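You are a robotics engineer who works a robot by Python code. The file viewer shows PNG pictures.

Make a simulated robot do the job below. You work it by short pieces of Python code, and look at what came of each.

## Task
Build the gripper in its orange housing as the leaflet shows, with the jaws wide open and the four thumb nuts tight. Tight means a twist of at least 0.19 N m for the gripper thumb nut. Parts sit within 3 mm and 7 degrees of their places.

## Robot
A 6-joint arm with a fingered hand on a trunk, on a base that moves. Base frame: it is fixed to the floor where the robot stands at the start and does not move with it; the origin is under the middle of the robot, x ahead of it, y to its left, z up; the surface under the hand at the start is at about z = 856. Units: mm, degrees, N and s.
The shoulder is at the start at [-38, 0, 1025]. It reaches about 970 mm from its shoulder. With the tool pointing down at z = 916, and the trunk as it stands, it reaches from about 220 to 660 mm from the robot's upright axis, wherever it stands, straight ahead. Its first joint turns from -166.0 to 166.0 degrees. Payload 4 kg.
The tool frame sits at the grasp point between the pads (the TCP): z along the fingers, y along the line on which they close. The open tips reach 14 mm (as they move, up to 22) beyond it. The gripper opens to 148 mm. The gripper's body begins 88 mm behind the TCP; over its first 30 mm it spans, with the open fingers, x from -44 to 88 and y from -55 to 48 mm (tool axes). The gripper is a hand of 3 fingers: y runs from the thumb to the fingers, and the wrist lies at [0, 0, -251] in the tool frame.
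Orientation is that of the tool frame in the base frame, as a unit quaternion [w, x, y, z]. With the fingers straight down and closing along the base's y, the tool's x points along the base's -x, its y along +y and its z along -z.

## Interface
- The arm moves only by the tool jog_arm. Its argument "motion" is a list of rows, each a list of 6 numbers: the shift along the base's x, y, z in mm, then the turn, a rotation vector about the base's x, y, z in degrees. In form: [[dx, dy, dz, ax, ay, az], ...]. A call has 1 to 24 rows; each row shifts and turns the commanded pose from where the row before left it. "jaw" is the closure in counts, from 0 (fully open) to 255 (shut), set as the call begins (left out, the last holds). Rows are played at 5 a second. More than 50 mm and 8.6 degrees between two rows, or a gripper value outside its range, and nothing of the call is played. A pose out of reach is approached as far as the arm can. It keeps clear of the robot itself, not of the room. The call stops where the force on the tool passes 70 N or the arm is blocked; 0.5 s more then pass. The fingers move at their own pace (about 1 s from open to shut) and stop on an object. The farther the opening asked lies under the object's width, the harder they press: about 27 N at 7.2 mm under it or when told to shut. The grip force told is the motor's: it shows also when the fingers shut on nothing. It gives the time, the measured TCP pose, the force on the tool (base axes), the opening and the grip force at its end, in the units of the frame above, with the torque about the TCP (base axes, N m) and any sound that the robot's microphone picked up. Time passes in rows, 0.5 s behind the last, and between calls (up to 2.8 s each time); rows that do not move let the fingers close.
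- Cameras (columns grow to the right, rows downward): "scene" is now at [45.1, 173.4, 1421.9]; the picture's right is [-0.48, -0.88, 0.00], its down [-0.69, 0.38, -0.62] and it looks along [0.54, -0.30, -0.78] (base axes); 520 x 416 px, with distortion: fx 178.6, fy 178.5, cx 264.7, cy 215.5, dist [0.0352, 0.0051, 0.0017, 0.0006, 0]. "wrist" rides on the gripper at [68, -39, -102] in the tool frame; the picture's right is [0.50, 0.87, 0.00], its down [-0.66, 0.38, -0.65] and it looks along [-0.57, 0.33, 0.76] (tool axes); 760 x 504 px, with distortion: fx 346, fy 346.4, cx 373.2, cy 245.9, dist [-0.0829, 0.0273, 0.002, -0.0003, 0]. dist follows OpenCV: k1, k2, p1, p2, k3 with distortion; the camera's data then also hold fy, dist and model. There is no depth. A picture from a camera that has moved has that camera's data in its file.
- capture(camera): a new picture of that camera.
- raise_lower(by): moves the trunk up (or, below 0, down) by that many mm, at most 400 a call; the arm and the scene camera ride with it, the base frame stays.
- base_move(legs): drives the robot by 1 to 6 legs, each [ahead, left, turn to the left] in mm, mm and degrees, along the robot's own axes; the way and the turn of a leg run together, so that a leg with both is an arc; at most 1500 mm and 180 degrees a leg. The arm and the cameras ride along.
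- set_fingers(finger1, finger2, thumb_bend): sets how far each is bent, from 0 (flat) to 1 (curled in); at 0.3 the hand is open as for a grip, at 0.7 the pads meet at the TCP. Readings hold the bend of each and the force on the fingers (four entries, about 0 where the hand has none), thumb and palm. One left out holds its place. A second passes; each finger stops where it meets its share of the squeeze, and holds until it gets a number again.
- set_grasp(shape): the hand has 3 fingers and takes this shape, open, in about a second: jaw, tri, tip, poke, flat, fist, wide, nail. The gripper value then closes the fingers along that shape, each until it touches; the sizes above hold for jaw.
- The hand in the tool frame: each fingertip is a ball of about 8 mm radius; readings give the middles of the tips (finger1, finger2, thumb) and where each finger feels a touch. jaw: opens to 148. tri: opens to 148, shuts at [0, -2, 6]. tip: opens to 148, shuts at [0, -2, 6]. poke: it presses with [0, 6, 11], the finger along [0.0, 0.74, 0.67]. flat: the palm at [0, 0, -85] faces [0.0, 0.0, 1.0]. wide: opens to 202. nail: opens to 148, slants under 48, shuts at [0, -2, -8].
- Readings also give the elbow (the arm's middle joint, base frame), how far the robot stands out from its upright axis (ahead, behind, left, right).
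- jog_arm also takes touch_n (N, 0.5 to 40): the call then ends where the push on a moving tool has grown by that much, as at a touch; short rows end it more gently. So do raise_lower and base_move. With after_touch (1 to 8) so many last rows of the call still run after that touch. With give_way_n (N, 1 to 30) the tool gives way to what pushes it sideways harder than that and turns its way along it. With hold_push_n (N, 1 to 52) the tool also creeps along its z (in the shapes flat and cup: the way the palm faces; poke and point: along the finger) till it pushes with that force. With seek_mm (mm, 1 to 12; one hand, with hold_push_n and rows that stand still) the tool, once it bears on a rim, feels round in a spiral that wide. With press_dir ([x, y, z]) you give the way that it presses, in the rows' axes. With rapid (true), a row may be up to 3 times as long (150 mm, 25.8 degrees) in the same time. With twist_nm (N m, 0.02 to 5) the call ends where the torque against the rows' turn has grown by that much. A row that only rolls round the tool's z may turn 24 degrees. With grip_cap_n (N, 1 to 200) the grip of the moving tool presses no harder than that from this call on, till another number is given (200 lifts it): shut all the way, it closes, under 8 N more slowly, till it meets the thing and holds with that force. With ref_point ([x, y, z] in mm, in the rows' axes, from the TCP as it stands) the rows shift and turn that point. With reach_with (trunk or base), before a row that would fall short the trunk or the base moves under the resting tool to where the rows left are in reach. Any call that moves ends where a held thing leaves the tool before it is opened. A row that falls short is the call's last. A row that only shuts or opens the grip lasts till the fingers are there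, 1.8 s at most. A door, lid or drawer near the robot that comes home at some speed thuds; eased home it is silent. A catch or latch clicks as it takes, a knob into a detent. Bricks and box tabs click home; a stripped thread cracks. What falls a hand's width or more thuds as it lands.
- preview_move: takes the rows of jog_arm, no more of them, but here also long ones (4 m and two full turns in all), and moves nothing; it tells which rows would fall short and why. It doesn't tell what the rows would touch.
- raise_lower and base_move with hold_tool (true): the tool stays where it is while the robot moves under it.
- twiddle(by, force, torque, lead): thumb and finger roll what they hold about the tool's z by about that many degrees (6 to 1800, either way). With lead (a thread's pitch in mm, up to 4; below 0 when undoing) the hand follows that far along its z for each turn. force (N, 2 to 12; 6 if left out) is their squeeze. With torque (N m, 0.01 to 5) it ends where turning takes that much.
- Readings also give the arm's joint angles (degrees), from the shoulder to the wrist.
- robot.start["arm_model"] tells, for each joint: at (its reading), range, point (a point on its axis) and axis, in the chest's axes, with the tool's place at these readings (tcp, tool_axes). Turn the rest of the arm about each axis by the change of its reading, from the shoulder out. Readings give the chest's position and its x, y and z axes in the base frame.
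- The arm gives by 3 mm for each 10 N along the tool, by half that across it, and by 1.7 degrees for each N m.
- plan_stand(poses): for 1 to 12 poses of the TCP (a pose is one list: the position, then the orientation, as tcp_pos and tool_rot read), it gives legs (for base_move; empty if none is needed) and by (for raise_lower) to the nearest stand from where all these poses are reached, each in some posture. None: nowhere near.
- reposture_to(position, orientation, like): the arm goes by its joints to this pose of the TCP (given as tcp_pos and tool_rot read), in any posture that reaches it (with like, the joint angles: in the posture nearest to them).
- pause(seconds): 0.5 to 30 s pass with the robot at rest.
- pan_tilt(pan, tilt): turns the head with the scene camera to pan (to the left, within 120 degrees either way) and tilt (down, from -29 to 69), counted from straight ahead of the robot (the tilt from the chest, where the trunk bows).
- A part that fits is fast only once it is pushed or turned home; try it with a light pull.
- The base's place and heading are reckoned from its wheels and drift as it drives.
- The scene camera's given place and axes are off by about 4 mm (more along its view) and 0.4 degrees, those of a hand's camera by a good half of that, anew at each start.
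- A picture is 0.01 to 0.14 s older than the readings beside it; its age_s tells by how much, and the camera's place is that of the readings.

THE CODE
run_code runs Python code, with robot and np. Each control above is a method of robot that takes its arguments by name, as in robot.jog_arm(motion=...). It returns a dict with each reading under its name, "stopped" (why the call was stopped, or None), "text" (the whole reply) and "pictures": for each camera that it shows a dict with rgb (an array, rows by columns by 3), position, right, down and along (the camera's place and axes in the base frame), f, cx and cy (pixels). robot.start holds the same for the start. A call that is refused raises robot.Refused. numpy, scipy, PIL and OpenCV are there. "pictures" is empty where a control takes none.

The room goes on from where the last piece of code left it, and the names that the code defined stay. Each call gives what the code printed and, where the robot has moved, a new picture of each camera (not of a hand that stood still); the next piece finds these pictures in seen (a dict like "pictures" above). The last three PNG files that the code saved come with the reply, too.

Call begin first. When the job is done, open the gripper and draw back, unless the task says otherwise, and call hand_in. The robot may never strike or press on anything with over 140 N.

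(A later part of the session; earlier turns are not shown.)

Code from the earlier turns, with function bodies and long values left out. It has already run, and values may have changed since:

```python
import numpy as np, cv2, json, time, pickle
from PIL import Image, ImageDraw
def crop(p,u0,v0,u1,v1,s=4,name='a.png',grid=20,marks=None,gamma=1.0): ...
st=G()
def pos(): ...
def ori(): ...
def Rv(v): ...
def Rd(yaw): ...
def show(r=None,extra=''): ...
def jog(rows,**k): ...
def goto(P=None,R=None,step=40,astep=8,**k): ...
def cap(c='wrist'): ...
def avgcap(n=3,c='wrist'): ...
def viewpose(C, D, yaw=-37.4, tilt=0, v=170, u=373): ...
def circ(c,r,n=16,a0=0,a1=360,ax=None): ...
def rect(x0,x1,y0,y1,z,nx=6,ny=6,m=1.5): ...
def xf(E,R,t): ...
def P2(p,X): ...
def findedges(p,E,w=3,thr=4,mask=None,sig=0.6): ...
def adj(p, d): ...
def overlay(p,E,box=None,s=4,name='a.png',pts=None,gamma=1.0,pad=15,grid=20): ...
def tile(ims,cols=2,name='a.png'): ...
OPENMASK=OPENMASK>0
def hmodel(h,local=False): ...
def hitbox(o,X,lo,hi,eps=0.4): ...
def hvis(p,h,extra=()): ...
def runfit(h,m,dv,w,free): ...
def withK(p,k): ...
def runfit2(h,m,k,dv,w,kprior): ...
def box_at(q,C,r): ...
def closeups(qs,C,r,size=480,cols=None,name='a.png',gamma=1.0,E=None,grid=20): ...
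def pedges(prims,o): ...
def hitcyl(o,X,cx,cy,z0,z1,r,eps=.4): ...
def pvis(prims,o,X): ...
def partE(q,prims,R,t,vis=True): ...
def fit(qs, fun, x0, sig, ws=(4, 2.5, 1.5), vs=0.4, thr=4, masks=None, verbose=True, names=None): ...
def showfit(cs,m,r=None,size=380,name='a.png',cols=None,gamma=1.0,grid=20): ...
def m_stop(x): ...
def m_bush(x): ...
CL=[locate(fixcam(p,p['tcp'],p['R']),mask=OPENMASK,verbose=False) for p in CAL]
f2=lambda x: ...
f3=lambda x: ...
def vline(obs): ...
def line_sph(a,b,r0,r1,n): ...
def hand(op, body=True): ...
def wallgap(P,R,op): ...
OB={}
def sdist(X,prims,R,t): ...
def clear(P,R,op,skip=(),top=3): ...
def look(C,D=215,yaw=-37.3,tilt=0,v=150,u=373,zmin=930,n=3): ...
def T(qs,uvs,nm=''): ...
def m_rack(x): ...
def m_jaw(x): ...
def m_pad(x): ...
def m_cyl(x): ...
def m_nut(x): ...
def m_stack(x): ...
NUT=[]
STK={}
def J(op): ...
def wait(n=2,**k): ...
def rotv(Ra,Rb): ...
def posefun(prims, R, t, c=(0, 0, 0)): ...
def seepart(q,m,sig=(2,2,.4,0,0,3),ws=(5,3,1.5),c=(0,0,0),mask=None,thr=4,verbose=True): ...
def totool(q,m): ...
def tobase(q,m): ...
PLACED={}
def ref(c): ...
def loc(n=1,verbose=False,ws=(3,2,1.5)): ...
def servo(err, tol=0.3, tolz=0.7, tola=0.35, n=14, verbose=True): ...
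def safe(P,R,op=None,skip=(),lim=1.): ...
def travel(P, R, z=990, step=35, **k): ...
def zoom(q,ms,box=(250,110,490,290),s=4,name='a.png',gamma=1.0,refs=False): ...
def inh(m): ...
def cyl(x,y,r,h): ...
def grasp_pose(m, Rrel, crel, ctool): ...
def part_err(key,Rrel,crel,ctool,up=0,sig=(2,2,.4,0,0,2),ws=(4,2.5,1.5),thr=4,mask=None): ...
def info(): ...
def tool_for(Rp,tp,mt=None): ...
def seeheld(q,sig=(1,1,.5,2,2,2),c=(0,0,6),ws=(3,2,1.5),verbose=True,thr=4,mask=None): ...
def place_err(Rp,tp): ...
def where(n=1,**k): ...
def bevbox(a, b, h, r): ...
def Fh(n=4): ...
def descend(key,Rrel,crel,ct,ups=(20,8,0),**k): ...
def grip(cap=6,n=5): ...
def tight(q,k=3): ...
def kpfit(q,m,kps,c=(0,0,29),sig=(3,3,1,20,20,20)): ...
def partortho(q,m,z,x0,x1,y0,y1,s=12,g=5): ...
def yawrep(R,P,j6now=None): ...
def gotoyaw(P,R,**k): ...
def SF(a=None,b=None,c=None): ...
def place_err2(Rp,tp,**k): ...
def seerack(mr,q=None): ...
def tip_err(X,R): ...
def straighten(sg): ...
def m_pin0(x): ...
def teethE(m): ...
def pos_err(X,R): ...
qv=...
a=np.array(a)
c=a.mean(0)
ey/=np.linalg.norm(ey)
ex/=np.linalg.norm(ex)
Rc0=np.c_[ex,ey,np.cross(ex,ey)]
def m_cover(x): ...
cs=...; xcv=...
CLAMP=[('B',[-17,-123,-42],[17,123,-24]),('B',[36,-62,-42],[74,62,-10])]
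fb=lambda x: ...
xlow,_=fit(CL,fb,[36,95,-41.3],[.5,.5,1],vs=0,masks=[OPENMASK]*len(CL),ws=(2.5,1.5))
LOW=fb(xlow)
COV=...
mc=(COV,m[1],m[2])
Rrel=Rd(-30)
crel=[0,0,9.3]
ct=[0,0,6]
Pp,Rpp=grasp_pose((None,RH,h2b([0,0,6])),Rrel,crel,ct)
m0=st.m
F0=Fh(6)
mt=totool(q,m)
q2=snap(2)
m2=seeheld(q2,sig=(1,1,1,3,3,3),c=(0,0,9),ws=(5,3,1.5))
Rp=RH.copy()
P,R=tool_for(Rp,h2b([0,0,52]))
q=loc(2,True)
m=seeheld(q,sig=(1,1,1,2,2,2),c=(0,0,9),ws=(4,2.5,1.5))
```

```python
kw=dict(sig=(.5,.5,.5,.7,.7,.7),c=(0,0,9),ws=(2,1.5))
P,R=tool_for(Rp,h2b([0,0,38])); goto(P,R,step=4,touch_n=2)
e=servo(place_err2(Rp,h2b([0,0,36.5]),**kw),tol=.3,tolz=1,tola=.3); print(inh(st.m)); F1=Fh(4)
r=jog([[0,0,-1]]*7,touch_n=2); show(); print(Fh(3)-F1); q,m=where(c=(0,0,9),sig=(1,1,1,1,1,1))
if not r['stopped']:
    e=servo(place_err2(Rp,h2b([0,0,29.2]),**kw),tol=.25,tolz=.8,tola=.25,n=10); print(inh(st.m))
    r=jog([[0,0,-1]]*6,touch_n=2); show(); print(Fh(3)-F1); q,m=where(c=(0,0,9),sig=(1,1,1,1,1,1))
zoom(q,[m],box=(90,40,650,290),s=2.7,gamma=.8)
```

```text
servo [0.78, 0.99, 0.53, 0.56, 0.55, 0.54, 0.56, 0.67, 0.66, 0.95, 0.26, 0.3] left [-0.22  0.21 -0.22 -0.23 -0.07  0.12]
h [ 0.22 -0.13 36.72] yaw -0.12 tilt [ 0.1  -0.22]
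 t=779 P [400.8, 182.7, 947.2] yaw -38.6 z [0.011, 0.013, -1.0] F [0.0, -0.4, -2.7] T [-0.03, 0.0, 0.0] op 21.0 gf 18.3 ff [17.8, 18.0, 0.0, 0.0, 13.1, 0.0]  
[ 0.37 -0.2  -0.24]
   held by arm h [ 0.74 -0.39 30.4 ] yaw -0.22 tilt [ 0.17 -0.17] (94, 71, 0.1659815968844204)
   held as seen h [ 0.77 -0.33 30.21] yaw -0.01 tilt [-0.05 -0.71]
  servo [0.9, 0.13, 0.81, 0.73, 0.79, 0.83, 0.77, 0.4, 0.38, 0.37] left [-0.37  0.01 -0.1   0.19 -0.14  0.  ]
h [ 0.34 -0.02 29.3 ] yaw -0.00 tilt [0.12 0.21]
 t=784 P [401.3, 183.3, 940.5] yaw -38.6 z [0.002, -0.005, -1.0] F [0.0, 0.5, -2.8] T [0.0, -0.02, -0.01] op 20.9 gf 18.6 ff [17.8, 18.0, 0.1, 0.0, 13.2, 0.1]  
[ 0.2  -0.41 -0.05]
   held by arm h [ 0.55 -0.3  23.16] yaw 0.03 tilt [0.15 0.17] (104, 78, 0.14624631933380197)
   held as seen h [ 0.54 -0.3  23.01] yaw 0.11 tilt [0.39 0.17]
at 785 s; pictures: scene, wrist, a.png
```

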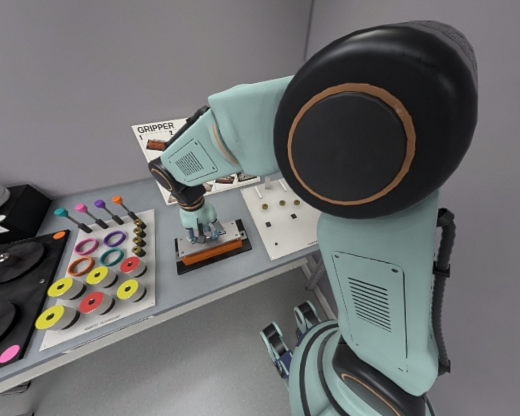

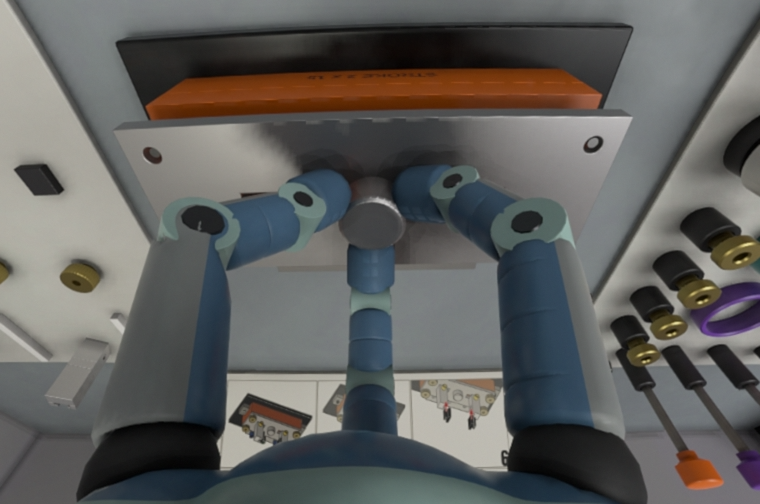

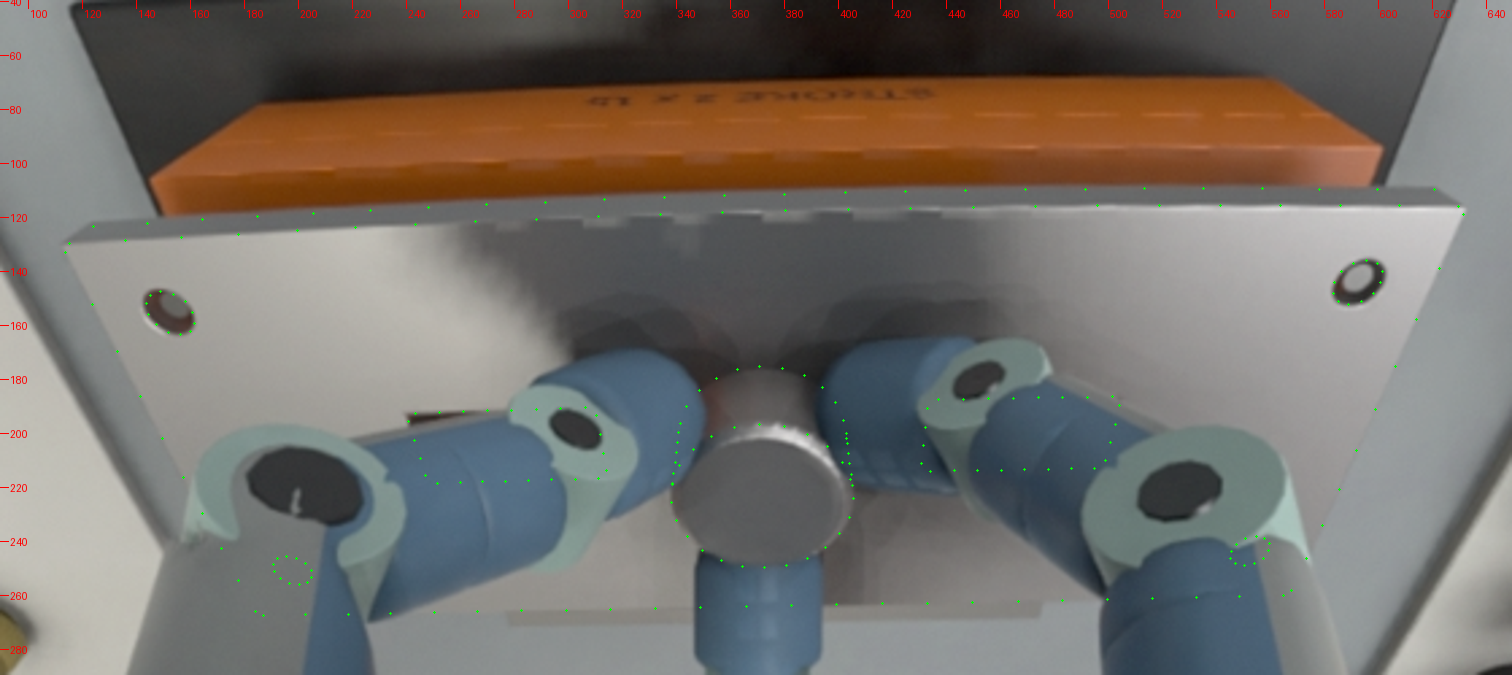

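```python
for k in range(4):
    r=jog([[0,0,-1.2]]*6,touch_n=4); F=Fh(3)-F1; q,m=where(c=(0,0,9),sig=(1,1,1,1,1,1)); print(F,r['stopped'])
    if r['stopped']: break
if b2h(m[2])[2]<7:
    wait(3,jaw=J(34)); st.held=None; jog([[0,0,8]]*5); wait(3,jaw=J(110))
    mc=(COV,RH.copy(),h2b([0,0,6])); PLACED['cover']=mc
    P,R=viewpose(h2b([0,0,6]),200,-37.3,-10,150); goto(P,R); wait(1); q=loc(3,True); m=seepart(q,mc,sig=(1,1,1,1,1,1),ws=(3,2,1.5)); print(inh(m))
    zoom(q,[m],box=(150,50,600,240),s=3.3,gamma=.8)
```

```text
held by arm h [ 0.37  0.64 15.93] yaw 0.05 tilt [0.08 0.15] (112, 82, 0.20272340812083306)
   held as seen h [ 0.52  0.6  15.67] yaw 0.03 tilt [0.22 0.11]
[ 0.45 -0.28 -0.21] None
   held by arm h [0.01 0.32 9.75] yaw 0.01 tilt [0.07 0.18] (120, 89, 0.1872486708921361)
   held as seen h [0.17 0.35 9.49] yaw -0.24 tilt [0.25 0.19]
[0.   0.13 0.34] None
   held by arm h [0.19 0.48 7.7 ] yaw 0.03 tilt [0.09 0.19] (127, 93, 0.1777830322700935)
   held as seen h [0.35 0.49 7.47] yaw -0.16 tilt [ 0.17 -0.01]
[-0.14 -0.1   0.31] stopped in row 4: the force on the tool changed by as much as was asked; the commanded pose now lies on the row's line, as far along as the tool got
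at 792 s; pictures: scene, wrist
```

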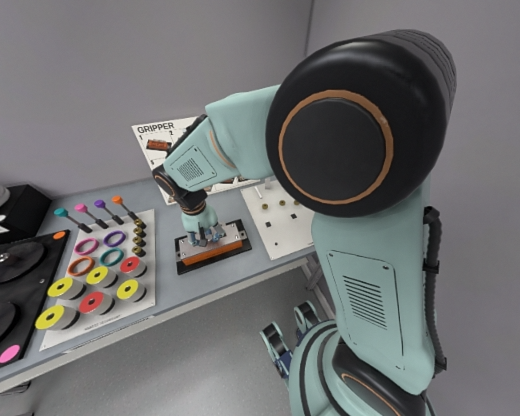

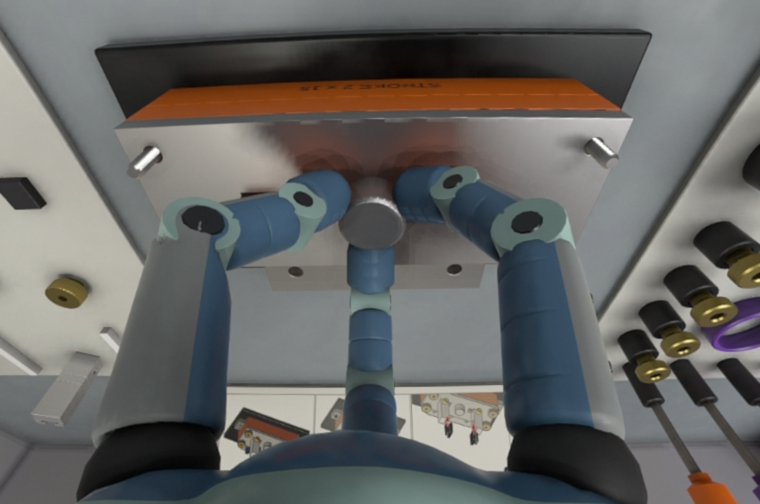

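```python
import time, inspect
show(); info(); print(st.r.keys()); print(st.r['text'])
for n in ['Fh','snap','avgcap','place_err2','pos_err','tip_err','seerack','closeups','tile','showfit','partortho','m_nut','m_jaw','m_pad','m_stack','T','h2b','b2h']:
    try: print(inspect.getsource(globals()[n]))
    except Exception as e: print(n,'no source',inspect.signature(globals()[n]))
print(COV); print(NUT); print(STK); print({k:(v[0],v[2]) for k,v in OB.items()}); print(PLACED.keys())
q=snap(2); Image.fromarray(q['rgb']).save('a.png')
```

```text
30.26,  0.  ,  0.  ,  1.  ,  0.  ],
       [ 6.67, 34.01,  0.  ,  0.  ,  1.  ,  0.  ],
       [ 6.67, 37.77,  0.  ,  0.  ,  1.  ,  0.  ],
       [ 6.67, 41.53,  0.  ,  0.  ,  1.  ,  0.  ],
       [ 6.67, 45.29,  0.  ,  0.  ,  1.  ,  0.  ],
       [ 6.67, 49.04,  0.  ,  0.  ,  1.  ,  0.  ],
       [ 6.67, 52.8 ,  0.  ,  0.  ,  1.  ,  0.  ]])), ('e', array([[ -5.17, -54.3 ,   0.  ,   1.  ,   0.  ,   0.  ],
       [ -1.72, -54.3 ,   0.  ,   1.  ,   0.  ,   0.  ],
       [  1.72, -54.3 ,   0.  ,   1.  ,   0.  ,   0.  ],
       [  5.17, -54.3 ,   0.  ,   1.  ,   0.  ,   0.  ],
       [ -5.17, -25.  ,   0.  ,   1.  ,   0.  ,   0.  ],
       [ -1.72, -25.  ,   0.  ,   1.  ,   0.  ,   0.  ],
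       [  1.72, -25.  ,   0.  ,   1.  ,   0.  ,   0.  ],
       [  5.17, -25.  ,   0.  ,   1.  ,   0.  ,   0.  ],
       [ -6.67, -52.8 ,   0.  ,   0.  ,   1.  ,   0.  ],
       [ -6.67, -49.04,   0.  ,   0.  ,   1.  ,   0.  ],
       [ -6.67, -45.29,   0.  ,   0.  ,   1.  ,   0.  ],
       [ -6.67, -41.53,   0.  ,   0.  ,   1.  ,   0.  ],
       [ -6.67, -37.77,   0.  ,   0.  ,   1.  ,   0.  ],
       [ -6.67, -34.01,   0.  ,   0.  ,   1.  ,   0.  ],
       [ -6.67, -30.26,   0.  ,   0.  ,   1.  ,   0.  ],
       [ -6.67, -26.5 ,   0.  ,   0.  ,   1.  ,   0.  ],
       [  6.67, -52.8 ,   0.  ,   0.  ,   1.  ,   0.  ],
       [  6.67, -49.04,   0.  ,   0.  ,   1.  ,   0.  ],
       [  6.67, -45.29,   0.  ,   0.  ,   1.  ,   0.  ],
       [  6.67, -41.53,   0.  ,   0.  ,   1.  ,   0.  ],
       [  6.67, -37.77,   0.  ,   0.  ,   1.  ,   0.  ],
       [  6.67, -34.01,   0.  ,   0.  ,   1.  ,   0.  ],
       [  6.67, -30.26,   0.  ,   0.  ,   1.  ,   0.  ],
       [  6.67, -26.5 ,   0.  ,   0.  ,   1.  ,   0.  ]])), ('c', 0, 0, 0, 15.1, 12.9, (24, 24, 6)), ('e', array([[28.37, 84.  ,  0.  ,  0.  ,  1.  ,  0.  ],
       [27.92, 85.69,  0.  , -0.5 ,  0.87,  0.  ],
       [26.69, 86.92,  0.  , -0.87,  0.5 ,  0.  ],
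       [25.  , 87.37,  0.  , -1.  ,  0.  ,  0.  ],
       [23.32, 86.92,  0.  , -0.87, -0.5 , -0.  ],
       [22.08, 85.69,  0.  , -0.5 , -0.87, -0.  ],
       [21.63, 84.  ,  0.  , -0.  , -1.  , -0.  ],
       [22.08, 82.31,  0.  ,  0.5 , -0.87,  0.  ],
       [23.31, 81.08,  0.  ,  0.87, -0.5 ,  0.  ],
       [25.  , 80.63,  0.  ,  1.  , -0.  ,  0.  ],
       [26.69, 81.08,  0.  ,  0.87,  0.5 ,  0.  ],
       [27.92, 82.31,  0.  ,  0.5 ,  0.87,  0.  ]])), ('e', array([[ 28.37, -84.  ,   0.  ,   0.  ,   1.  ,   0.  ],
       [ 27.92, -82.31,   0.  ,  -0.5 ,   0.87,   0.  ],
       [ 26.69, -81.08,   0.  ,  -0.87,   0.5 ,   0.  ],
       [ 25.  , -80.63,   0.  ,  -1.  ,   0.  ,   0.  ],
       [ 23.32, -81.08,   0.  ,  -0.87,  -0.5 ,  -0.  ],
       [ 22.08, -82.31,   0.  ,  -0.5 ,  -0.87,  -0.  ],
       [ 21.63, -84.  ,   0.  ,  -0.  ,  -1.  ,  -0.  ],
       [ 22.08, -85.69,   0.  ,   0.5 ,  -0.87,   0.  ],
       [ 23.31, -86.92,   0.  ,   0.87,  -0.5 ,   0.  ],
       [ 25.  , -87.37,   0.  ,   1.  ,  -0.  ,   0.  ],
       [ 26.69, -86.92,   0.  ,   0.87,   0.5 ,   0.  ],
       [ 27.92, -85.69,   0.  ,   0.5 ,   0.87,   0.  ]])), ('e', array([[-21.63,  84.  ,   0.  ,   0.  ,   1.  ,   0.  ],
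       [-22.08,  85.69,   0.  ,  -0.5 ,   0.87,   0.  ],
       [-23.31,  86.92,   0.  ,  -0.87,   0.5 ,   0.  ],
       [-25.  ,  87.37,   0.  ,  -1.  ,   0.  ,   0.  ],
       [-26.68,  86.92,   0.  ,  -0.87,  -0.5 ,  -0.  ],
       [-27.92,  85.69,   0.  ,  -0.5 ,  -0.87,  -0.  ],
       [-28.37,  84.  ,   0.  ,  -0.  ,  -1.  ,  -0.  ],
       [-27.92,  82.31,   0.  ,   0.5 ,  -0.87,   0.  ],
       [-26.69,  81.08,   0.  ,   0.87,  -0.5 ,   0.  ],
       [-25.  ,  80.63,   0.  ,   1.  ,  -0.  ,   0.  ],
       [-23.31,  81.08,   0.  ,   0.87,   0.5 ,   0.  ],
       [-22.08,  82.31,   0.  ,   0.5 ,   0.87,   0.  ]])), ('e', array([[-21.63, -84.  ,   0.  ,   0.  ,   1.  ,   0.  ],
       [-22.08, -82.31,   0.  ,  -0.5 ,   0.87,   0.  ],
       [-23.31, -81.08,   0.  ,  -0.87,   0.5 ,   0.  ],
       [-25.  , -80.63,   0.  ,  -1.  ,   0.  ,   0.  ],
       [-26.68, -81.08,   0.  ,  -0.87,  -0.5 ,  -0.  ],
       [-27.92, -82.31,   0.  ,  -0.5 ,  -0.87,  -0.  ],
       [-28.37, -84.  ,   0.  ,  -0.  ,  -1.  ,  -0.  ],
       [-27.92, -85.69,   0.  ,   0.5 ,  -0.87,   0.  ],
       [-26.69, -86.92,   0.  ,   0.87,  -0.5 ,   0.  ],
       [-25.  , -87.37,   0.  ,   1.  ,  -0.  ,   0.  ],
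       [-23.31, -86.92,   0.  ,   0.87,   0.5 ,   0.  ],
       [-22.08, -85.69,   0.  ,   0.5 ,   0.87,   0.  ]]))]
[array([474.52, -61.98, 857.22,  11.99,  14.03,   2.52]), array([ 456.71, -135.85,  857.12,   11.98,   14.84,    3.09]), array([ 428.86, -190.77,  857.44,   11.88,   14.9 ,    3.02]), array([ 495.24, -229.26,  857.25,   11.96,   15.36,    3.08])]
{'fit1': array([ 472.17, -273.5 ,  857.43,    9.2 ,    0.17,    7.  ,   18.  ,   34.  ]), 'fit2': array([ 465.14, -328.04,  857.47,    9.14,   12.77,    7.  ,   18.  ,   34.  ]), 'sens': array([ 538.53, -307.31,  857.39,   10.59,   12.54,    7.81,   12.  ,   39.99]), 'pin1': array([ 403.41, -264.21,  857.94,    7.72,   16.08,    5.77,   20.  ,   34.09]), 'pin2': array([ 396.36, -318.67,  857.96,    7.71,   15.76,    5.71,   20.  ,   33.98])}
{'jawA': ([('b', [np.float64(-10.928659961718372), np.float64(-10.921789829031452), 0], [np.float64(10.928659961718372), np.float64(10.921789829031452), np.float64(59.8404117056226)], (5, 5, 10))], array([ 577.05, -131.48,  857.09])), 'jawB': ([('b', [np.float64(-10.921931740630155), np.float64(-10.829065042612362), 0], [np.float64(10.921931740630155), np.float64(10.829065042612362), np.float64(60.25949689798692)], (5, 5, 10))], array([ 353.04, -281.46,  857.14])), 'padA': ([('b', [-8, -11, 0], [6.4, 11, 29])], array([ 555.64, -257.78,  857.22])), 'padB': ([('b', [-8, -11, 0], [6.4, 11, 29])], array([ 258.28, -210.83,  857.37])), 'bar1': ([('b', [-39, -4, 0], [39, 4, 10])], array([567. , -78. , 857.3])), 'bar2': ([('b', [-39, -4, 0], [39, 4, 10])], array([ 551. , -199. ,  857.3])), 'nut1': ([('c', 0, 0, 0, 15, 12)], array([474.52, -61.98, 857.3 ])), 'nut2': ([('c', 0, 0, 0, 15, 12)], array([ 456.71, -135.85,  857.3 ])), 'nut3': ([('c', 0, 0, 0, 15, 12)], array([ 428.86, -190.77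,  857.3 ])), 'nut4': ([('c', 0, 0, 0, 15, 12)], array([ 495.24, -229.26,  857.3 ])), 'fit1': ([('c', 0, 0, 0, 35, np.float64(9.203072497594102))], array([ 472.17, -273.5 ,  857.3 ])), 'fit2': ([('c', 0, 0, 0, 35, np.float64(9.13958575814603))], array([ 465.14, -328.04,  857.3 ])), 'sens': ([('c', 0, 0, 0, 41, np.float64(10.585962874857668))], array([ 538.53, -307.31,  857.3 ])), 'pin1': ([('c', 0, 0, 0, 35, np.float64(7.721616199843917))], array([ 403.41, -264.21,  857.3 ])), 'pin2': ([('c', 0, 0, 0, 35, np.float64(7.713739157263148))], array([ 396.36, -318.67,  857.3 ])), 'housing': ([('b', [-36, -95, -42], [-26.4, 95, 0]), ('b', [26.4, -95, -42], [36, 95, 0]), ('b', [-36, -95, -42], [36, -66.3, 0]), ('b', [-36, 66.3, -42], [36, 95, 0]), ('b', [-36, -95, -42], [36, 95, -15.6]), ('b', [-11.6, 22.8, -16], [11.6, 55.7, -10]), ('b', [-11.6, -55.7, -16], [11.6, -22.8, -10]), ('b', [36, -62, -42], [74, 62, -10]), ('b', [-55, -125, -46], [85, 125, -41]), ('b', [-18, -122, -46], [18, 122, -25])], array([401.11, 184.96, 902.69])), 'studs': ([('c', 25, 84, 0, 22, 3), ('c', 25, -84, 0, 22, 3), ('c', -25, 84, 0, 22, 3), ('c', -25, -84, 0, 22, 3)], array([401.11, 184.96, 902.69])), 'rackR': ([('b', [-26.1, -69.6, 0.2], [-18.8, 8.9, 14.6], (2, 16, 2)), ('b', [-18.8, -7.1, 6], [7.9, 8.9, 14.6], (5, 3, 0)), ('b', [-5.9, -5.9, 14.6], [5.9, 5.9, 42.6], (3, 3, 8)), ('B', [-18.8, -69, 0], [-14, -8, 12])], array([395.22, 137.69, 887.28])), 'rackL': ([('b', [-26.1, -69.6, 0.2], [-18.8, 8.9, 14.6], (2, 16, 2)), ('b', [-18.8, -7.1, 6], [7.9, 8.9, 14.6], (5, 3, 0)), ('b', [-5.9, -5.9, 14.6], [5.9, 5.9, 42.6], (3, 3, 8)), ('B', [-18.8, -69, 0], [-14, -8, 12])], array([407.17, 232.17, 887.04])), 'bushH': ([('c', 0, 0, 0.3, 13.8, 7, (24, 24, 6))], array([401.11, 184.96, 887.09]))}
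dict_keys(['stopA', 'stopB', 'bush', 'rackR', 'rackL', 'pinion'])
at 792 s; pictures: a.png
```

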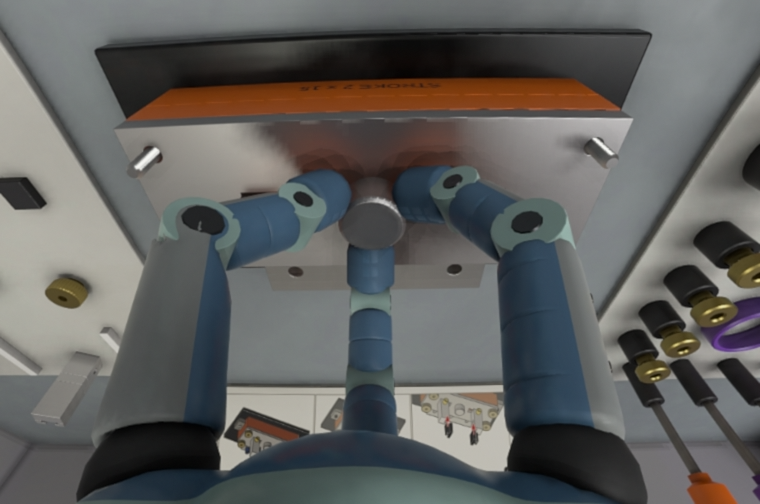

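```python
show(); info(); print(st.r.keys()); print(st.r['text'])
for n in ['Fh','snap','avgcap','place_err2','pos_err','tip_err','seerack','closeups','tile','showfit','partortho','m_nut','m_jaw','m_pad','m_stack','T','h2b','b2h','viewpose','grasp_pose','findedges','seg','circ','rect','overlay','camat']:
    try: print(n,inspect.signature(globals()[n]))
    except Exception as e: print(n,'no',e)
print([p for p in COV if p[0]!='e'])
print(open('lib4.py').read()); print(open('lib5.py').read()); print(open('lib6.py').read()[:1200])
q,m=where()
```

```text
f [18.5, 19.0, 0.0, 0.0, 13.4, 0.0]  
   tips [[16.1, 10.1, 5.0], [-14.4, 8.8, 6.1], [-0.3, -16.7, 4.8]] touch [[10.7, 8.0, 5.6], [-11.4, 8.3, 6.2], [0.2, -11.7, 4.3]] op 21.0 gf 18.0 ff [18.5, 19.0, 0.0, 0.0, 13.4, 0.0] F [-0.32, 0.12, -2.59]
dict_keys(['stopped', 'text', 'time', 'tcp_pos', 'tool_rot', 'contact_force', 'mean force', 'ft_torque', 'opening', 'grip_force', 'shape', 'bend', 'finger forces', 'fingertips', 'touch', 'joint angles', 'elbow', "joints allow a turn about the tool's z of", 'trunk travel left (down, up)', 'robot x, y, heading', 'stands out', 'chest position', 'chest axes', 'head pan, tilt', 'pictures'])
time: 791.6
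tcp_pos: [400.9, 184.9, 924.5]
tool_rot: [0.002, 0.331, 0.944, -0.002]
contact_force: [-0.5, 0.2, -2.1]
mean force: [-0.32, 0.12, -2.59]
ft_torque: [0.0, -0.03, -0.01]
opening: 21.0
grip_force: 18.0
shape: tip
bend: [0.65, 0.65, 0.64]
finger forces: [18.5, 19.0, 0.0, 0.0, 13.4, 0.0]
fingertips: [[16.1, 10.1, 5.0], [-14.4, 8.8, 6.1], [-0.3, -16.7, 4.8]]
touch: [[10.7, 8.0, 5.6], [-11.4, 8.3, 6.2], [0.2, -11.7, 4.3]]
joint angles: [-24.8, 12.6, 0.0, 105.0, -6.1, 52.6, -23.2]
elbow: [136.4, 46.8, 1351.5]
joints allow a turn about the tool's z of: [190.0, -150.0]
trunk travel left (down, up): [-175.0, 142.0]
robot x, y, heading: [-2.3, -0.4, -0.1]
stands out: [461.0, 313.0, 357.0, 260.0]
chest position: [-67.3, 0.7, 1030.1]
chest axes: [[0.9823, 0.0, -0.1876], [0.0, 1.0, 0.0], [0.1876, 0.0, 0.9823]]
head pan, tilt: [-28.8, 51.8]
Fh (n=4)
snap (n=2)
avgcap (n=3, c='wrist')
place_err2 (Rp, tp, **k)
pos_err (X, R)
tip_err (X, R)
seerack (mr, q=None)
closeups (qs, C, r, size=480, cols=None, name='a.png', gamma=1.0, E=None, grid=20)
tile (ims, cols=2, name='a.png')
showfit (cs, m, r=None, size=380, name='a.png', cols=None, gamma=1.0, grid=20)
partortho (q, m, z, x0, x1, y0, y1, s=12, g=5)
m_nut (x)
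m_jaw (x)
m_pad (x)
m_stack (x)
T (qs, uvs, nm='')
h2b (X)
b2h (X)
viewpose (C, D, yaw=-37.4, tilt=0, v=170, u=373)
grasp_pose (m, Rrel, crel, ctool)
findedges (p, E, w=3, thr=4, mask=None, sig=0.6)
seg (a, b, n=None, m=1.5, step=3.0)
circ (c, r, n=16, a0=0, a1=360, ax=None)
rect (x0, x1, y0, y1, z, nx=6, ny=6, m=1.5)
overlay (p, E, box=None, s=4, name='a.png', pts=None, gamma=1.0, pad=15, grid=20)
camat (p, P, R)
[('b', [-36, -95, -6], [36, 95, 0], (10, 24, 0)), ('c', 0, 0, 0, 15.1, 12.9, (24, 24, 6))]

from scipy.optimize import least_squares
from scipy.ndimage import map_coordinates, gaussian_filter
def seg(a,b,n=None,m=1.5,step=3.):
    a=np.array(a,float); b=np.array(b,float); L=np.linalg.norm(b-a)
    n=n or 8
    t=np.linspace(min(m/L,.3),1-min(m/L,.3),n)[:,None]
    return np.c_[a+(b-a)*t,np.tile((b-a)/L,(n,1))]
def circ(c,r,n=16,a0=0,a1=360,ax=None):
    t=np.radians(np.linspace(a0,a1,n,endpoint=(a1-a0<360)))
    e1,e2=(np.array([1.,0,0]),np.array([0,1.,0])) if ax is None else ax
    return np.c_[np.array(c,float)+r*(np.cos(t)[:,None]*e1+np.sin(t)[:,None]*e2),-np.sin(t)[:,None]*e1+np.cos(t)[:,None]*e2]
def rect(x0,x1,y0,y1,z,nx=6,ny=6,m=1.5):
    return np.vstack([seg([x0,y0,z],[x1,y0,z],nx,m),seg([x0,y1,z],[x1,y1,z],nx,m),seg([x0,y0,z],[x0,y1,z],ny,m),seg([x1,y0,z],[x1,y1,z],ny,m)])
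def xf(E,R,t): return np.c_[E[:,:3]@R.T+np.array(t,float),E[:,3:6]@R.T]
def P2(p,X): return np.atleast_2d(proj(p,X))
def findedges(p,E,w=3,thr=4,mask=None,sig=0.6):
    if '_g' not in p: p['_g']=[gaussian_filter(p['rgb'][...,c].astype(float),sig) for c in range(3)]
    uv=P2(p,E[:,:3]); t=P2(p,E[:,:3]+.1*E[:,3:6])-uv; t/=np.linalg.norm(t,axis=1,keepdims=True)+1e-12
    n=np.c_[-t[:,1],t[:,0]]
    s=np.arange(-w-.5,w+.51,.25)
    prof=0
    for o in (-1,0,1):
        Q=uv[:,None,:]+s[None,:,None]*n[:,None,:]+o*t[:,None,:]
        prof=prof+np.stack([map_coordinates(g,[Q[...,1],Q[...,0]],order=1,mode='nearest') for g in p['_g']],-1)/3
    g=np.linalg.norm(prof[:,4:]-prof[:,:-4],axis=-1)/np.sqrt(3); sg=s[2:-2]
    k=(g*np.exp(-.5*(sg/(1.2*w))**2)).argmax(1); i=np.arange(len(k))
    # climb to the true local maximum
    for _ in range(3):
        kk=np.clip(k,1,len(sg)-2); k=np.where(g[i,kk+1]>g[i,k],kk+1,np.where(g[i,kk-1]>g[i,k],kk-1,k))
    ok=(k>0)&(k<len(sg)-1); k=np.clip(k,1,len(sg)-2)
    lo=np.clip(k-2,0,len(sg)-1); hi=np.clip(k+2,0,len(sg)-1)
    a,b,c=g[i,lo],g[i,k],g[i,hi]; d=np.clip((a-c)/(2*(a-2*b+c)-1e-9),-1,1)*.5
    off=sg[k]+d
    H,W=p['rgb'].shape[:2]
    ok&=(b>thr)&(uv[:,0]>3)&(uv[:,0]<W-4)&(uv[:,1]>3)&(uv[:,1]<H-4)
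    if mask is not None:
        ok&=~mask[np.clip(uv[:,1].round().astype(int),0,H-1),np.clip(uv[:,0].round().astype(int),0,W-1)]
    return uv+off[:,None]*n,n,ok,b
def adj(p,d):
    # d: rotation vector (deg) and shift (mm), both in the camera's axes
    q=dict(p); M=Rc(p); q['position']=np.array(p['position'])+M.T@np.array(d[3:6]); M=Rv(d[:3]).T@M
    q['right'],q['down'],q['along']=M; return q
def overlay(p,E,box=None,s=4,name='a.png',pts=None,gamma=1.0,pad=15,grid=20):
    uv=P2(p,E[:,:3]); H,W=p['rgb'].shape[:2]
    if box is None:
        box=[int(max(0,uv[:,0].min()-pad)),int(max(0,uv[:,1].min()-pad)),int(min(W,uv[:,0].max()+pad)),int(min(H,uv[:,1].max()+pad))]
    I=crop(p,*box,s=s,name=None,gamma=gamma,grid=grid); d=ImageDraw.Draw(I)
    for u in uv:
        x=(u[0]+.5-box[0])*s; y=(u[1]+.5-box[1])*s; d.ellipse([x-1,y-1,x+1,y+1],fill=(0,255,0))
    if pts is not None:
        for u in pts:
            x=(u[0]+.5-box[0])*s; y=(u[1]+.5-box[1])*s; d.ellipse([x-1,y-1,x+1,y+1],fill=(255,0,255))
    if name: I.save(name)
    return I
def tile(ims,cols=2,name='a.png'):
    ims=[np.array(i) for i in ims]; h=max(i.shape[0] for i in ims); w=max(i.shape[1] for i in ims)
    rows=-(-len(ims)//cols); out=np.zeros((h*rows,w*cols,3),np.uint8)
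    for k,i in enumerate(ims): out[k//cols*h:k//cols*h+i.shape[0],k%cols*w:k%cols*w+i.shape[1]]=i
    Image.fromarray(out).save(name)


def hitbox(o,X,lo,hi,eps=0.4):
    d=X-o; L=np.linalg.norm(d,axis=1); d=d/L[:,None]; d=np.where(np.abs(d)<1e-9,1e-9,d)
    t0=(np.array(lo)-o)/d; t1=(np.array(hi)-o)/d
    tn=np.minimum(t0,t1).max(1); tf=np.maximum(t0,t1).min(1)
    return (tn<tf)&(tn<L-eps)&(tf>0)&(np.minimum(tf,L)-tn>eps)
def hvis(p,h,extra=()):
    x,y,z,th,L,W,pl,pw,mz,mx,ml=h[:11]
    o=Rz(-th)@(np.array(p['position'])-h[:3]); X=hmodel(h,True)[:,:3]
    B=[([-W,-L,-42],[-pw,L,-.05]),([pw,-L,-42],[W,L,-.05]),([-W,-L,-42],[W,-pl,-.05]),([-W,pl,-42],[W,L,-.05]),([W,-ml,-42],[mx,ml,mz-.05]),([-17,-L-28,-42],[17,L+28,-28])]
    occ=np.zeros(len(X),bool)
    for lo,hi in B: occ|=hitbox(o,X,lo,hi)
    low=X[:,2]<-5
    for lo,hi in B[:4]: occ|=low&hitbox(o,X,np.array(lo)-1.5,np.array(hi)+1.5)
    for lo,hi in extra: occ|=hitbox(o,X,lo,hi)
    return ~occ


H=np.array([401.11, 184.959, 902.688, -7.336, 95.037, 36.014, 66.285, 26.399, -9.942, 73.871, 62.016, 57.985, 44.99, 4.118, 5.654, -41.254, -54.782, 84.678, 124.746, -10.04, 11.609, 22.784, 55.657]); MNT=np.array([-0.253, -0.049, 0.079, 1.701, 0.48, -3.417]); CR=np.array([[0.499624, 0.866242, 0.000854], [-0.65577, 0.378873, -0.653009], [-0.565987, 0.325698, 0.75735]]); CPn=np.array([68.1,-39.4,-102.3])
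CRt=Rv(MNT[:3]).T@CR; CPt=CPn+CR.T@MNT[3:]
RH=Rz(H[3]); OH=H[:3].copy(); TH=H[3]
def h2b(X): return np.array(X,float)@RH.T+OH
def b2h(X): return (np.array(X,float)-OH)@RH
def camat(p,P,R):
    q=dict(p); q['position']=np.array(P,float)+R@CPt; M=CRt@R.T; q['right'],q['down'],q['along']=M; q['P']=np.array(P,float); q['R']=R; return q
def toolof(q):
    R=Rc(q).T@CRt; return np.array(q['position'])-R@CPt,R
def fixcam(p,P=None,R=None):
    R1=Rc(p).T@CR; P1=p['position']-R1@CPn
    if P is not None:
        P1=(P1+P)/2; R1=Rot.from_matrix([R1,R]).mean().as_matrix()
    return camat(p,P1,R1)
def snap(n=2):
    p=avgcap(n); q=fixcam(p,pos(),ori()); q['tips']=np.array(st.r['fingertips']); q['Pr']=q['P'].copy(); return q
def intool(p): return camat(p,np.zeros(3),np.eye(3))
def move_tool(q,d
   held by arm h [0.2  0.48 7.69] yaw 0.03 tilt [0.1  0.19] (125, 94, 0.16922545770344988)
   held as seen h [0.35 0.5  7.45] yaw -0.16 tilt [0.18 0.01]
at 792 s; pictures: none, as the robot has not moved
```

```python
print(Fh(4))
for i in range(4):
    r=jog([[0,0,-.8]]+[[0]*6]); F=Fh(4); print(i,F,r['stopped'],pos())
    q,m=where()
    if F[2]>3.5: break
info()
zoom(q,[m],box=(90,40,670,330),s=2,refs=True)
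```

```text
[ 0.08 -0.01 -2.25]
0 [-0.1  -0.14 -0.56] None [401.  184.9 924.4]
   held by arm h [0.14 0.49 7.51] yaw 0.04 tilt [-0.05  0.2 ] (124, 94, 0.18821684044909232)
   held as seen h [0.29 0.49 7.43] yaw -0.14 tilt [-0.07  0.01]
1 [-0.19  0.22  2.08] None [400.9 184.9 924.2]
   held by arm h [0.15 0.52 7.27] yaw 0.02 tilt [-0.06  0.19] (129, 95, 0.2232596381207293)
   held as seen h [0.29 0.5  7.4 ] yaw -0.14 tilt [-0.03 -0.02]
2 [-1.83  0.65  4.69] None [401.2 184.8 924. ]
   held by arm h [0.41 0.5  7.14] yaw -0.01 tilt [0.02 0.18] (123, 91, 0.17766452510780215)
   held as seen h [0.4  0.53 7.44] yaw -0.20 tilt [0.08 0.05]
   tips [[16.1, 10.1, 5.0], [-14.4, 8.8, 6.1], [-0.3, -16.7, 4.8]] touch [[11.0, 8.6, 5.0], [-10.8, 7.4, 5.6], [1.0, -11.6, 5.0]] op 20.9 gf 18.6 ff [20.1, 19.2, 0.0, 0.0, 14.8, 0.0] F [-1.73, 0.88, 4.69]
at 797 s; pictures: scene, wrist, a.png
```

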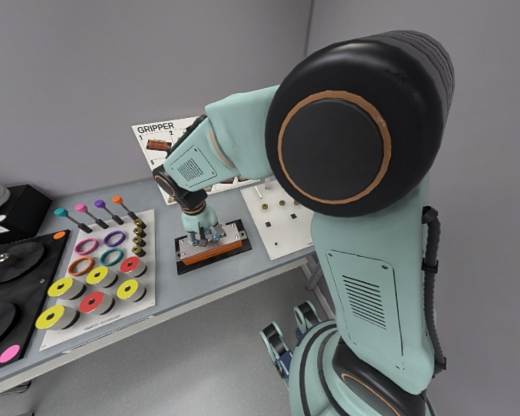

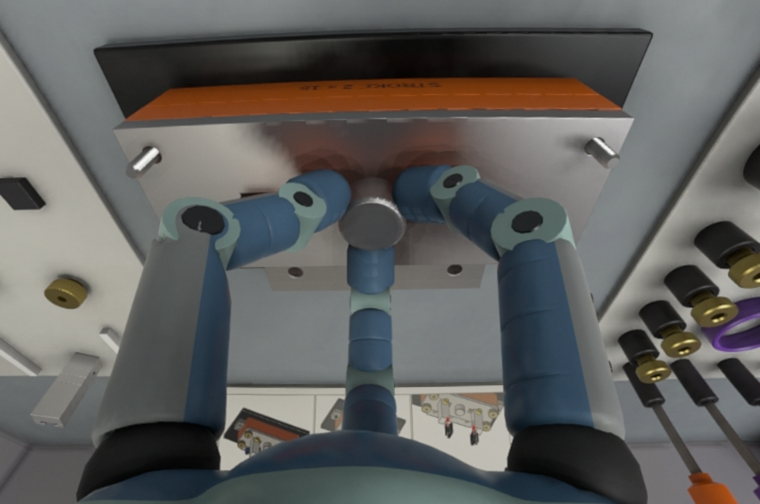

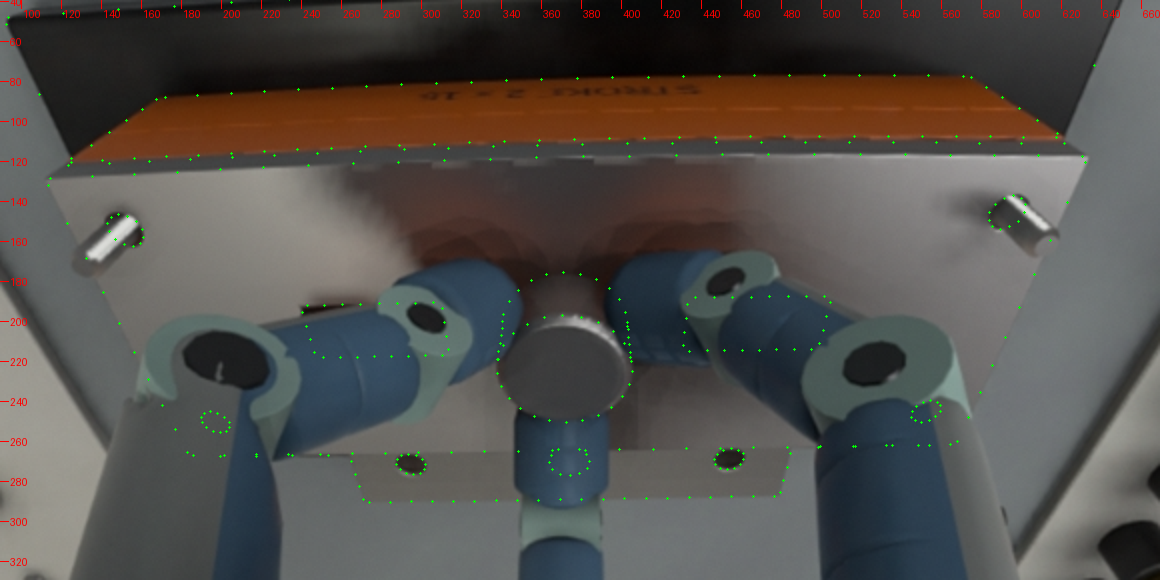

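```python
print(clear(pos(),ori(),34,top=6))
jog([[0,0,.8]]); wait(3,jaw=J(34)); st.held=None; show()
r=goto(pos()+[0,0,50],None,step=12); show()
PLACED['cover']=(COV,RH,h2b([0.3,0.4,7.4]))
wait(4,jaw=0)
q=look(h2b([-10,0,0]),D=230,yaw=-37.3,tilt=20,v=150); show()
print(q['along'])
q=loc(3,verbose=True); Image.fromarray(q['rgb']).save('b.png')
m=seepart(q,PLACED['cover'],sig=(1,1,1,1,1,1),ws=(3,2,1.5)); print(inh(m))
zoom(q,[m],box=(150,40,610,260),s=3,refs=True)
```

```text
[('rackL', 5.1), ('rackR', 6.8), ('housing', 7.5), ('bushH', 16.6), ('studs', 34.9), ('sheet', 52.5)]
 t=799 P [400.9, 184.8, 924.4] yaw -38.8 z [0.004, -0.006, -1.0] F [1.8, -0.4, 0.1] T [-0.04, -0.01, -0.03] op 35.2 gf 0.1 ff [0.0, 0.0, 0.0, 0.0, 0.0, 0.0]  
 t=800 P [401.5, 183.3, 974.6] yaw -38.6 z [0.004, -0.006, -1.0] F [-0.2, -0.3, -0.1] T [0.01, -0.03, -0.05] op 35.2 gf 0.0 ff [0.0, 0.1, 0.1, 0.0, 0.0, 0.0]  
 t=804 P [336.7, 193.0, 994.1] yaw -37.3 z [0.344, -0.039, -0.938] F [0.5, 0.1, -0.6] T [0.01, 0.02, 0.0] op 148.1 gf 0.1 ff [0.1, 0.0, 0.1, 0.0, 0.1, 0.0]  
[ 0.87 -0.11 -0.48]
  loc n=115 in=89 med=0.21 d [ 0.05 -0.05 -0.01  0.09  0.23 -0.02] P_h [-65.09   0.8   91.79] yaw_h -29.99 z [0.3437, -0.0386, -0.9383]
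  fit  [-0.4  -0.12  0.39  0.06 -0.19  0.08] +- [0.12 0.05 0.11 0.09 0.1  0.1 ] n=169 in=127 med=0.25
h [-0.08  0.23  7.79] yaw 0.08 tilt [-0.18 -0.09]
at 804 s; pictures: scene, wrist, b.png, a.png
```

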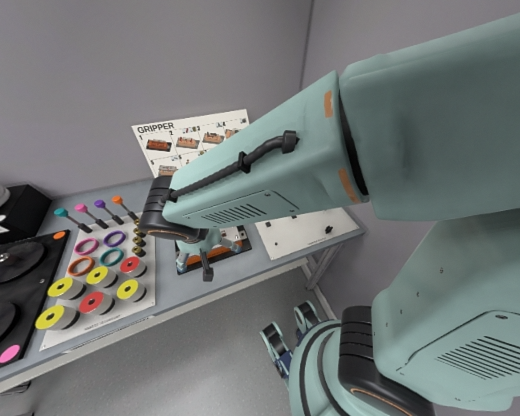

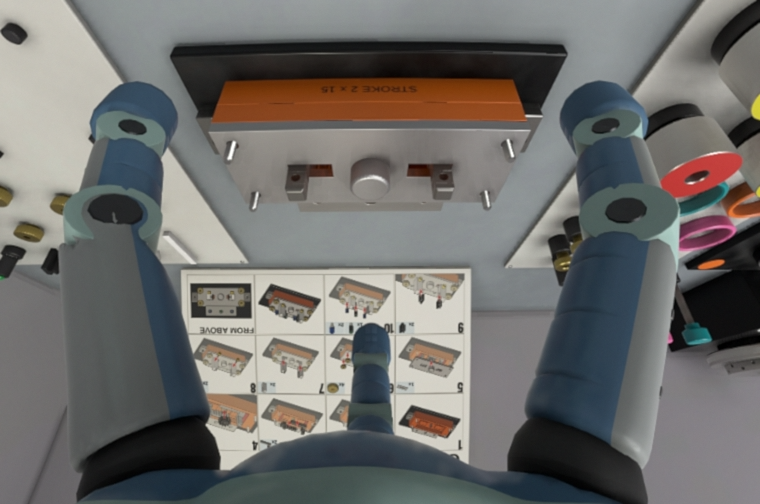

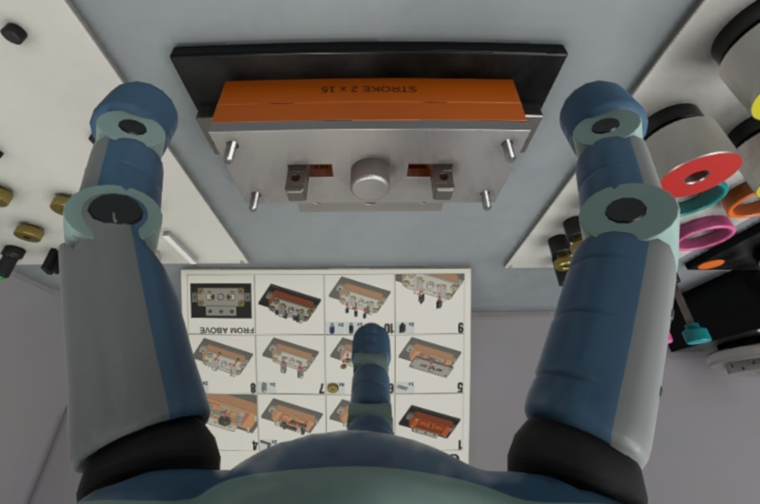

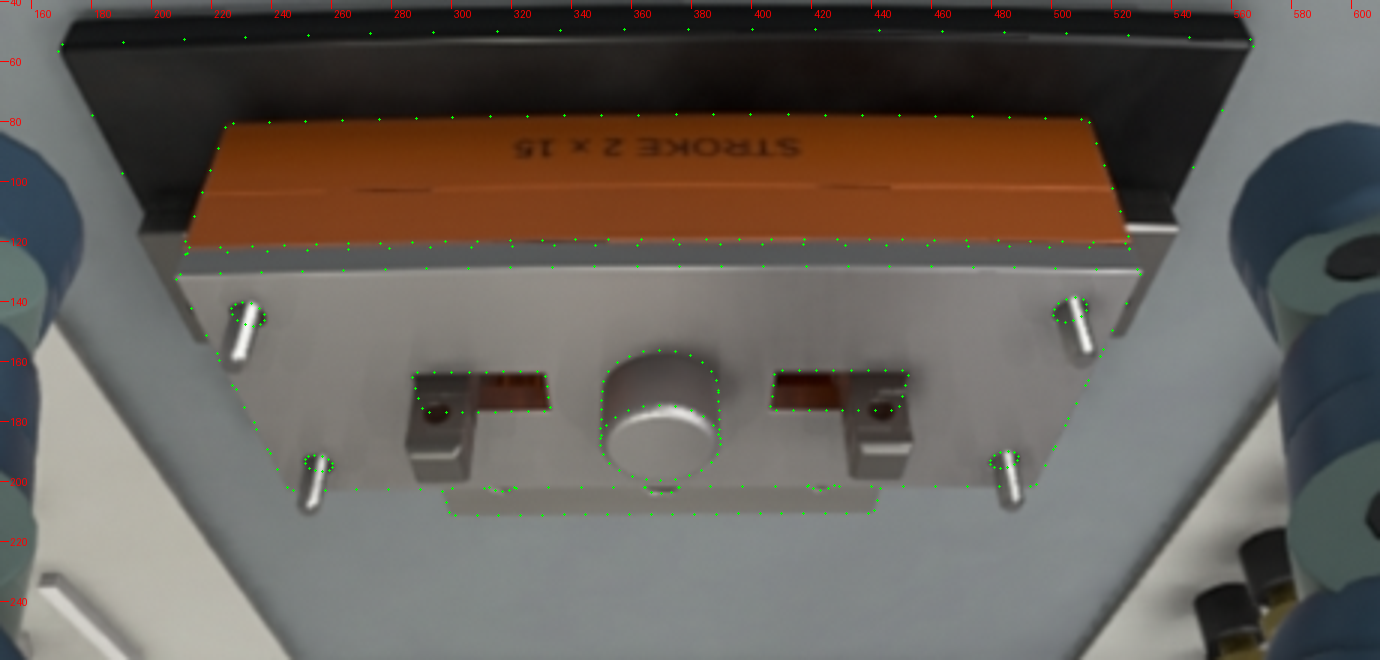

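```python
qs1=[q]
q2=look(h2b([0,0,5]),D=200,yaw=-37.3,tilt=-15,v=200); q2=loc(3,verbose=True); qs1.append(q2)
COV[0]=('b',[-36,-95,-7.5],[36,95,0],(10,24,0))
f=posefun(COV,RH,h2b([0,0.3,7.6]))
x,cs=fit(qs1,f,np.zeros(6),(1,1,1,.01,.01,1),ws=(2,1.5),vs=.1); m=f(x); print(inh(m))
PLACED['cover']=m; OB['cover']=([p for p in COV if p[0]!='e'],m[1],m[2])
zoom(q2,[m],box=(130,60,630,330),s=2.5,refs=True,name='b.png')
qn=look([456.7,-135.9,866],D=170,yaw=-37.3,tilt=22,v=120,zmin=925); show()
Image.fromarray(qn['rgb']).save('c.png')
closeups([qn],np.array([456.7,-135.9,866]),22,size=700,name='a.png')
```

```text
loc n=153 in=135 med=0.16 d [ 0.03  0.02  0.   -0.49  1.02 -0.47] P_h [-10.04   1.49  76.04] yaw_h -30.08 z [-0.2658, 0.0333, -0.9635]
  fit  [ 0.23 -0.09  0.07  0.   -0.   -0.08] +- [0.09 0.08 0.1  0.01 0.01 0.02] n=359 in=285 med=0.24
h [0.23 0.24 7.67] yaw -0.08 tilt [-0. -0.]
 t=808 P [429.2, -132.7, 950.7] yaw -36.9 z [0.372, -0.044, -0.927] F [0.1, 0.1, 0.1] T [0.01, 0.0, 0.02] op 148.1 gf 0.0 ff [0.0, 0.0, 0.0, 0.1, 0.1, 0.0]
at 808 s; pictures: scene, wrist, b.png, c.png, a.png
```

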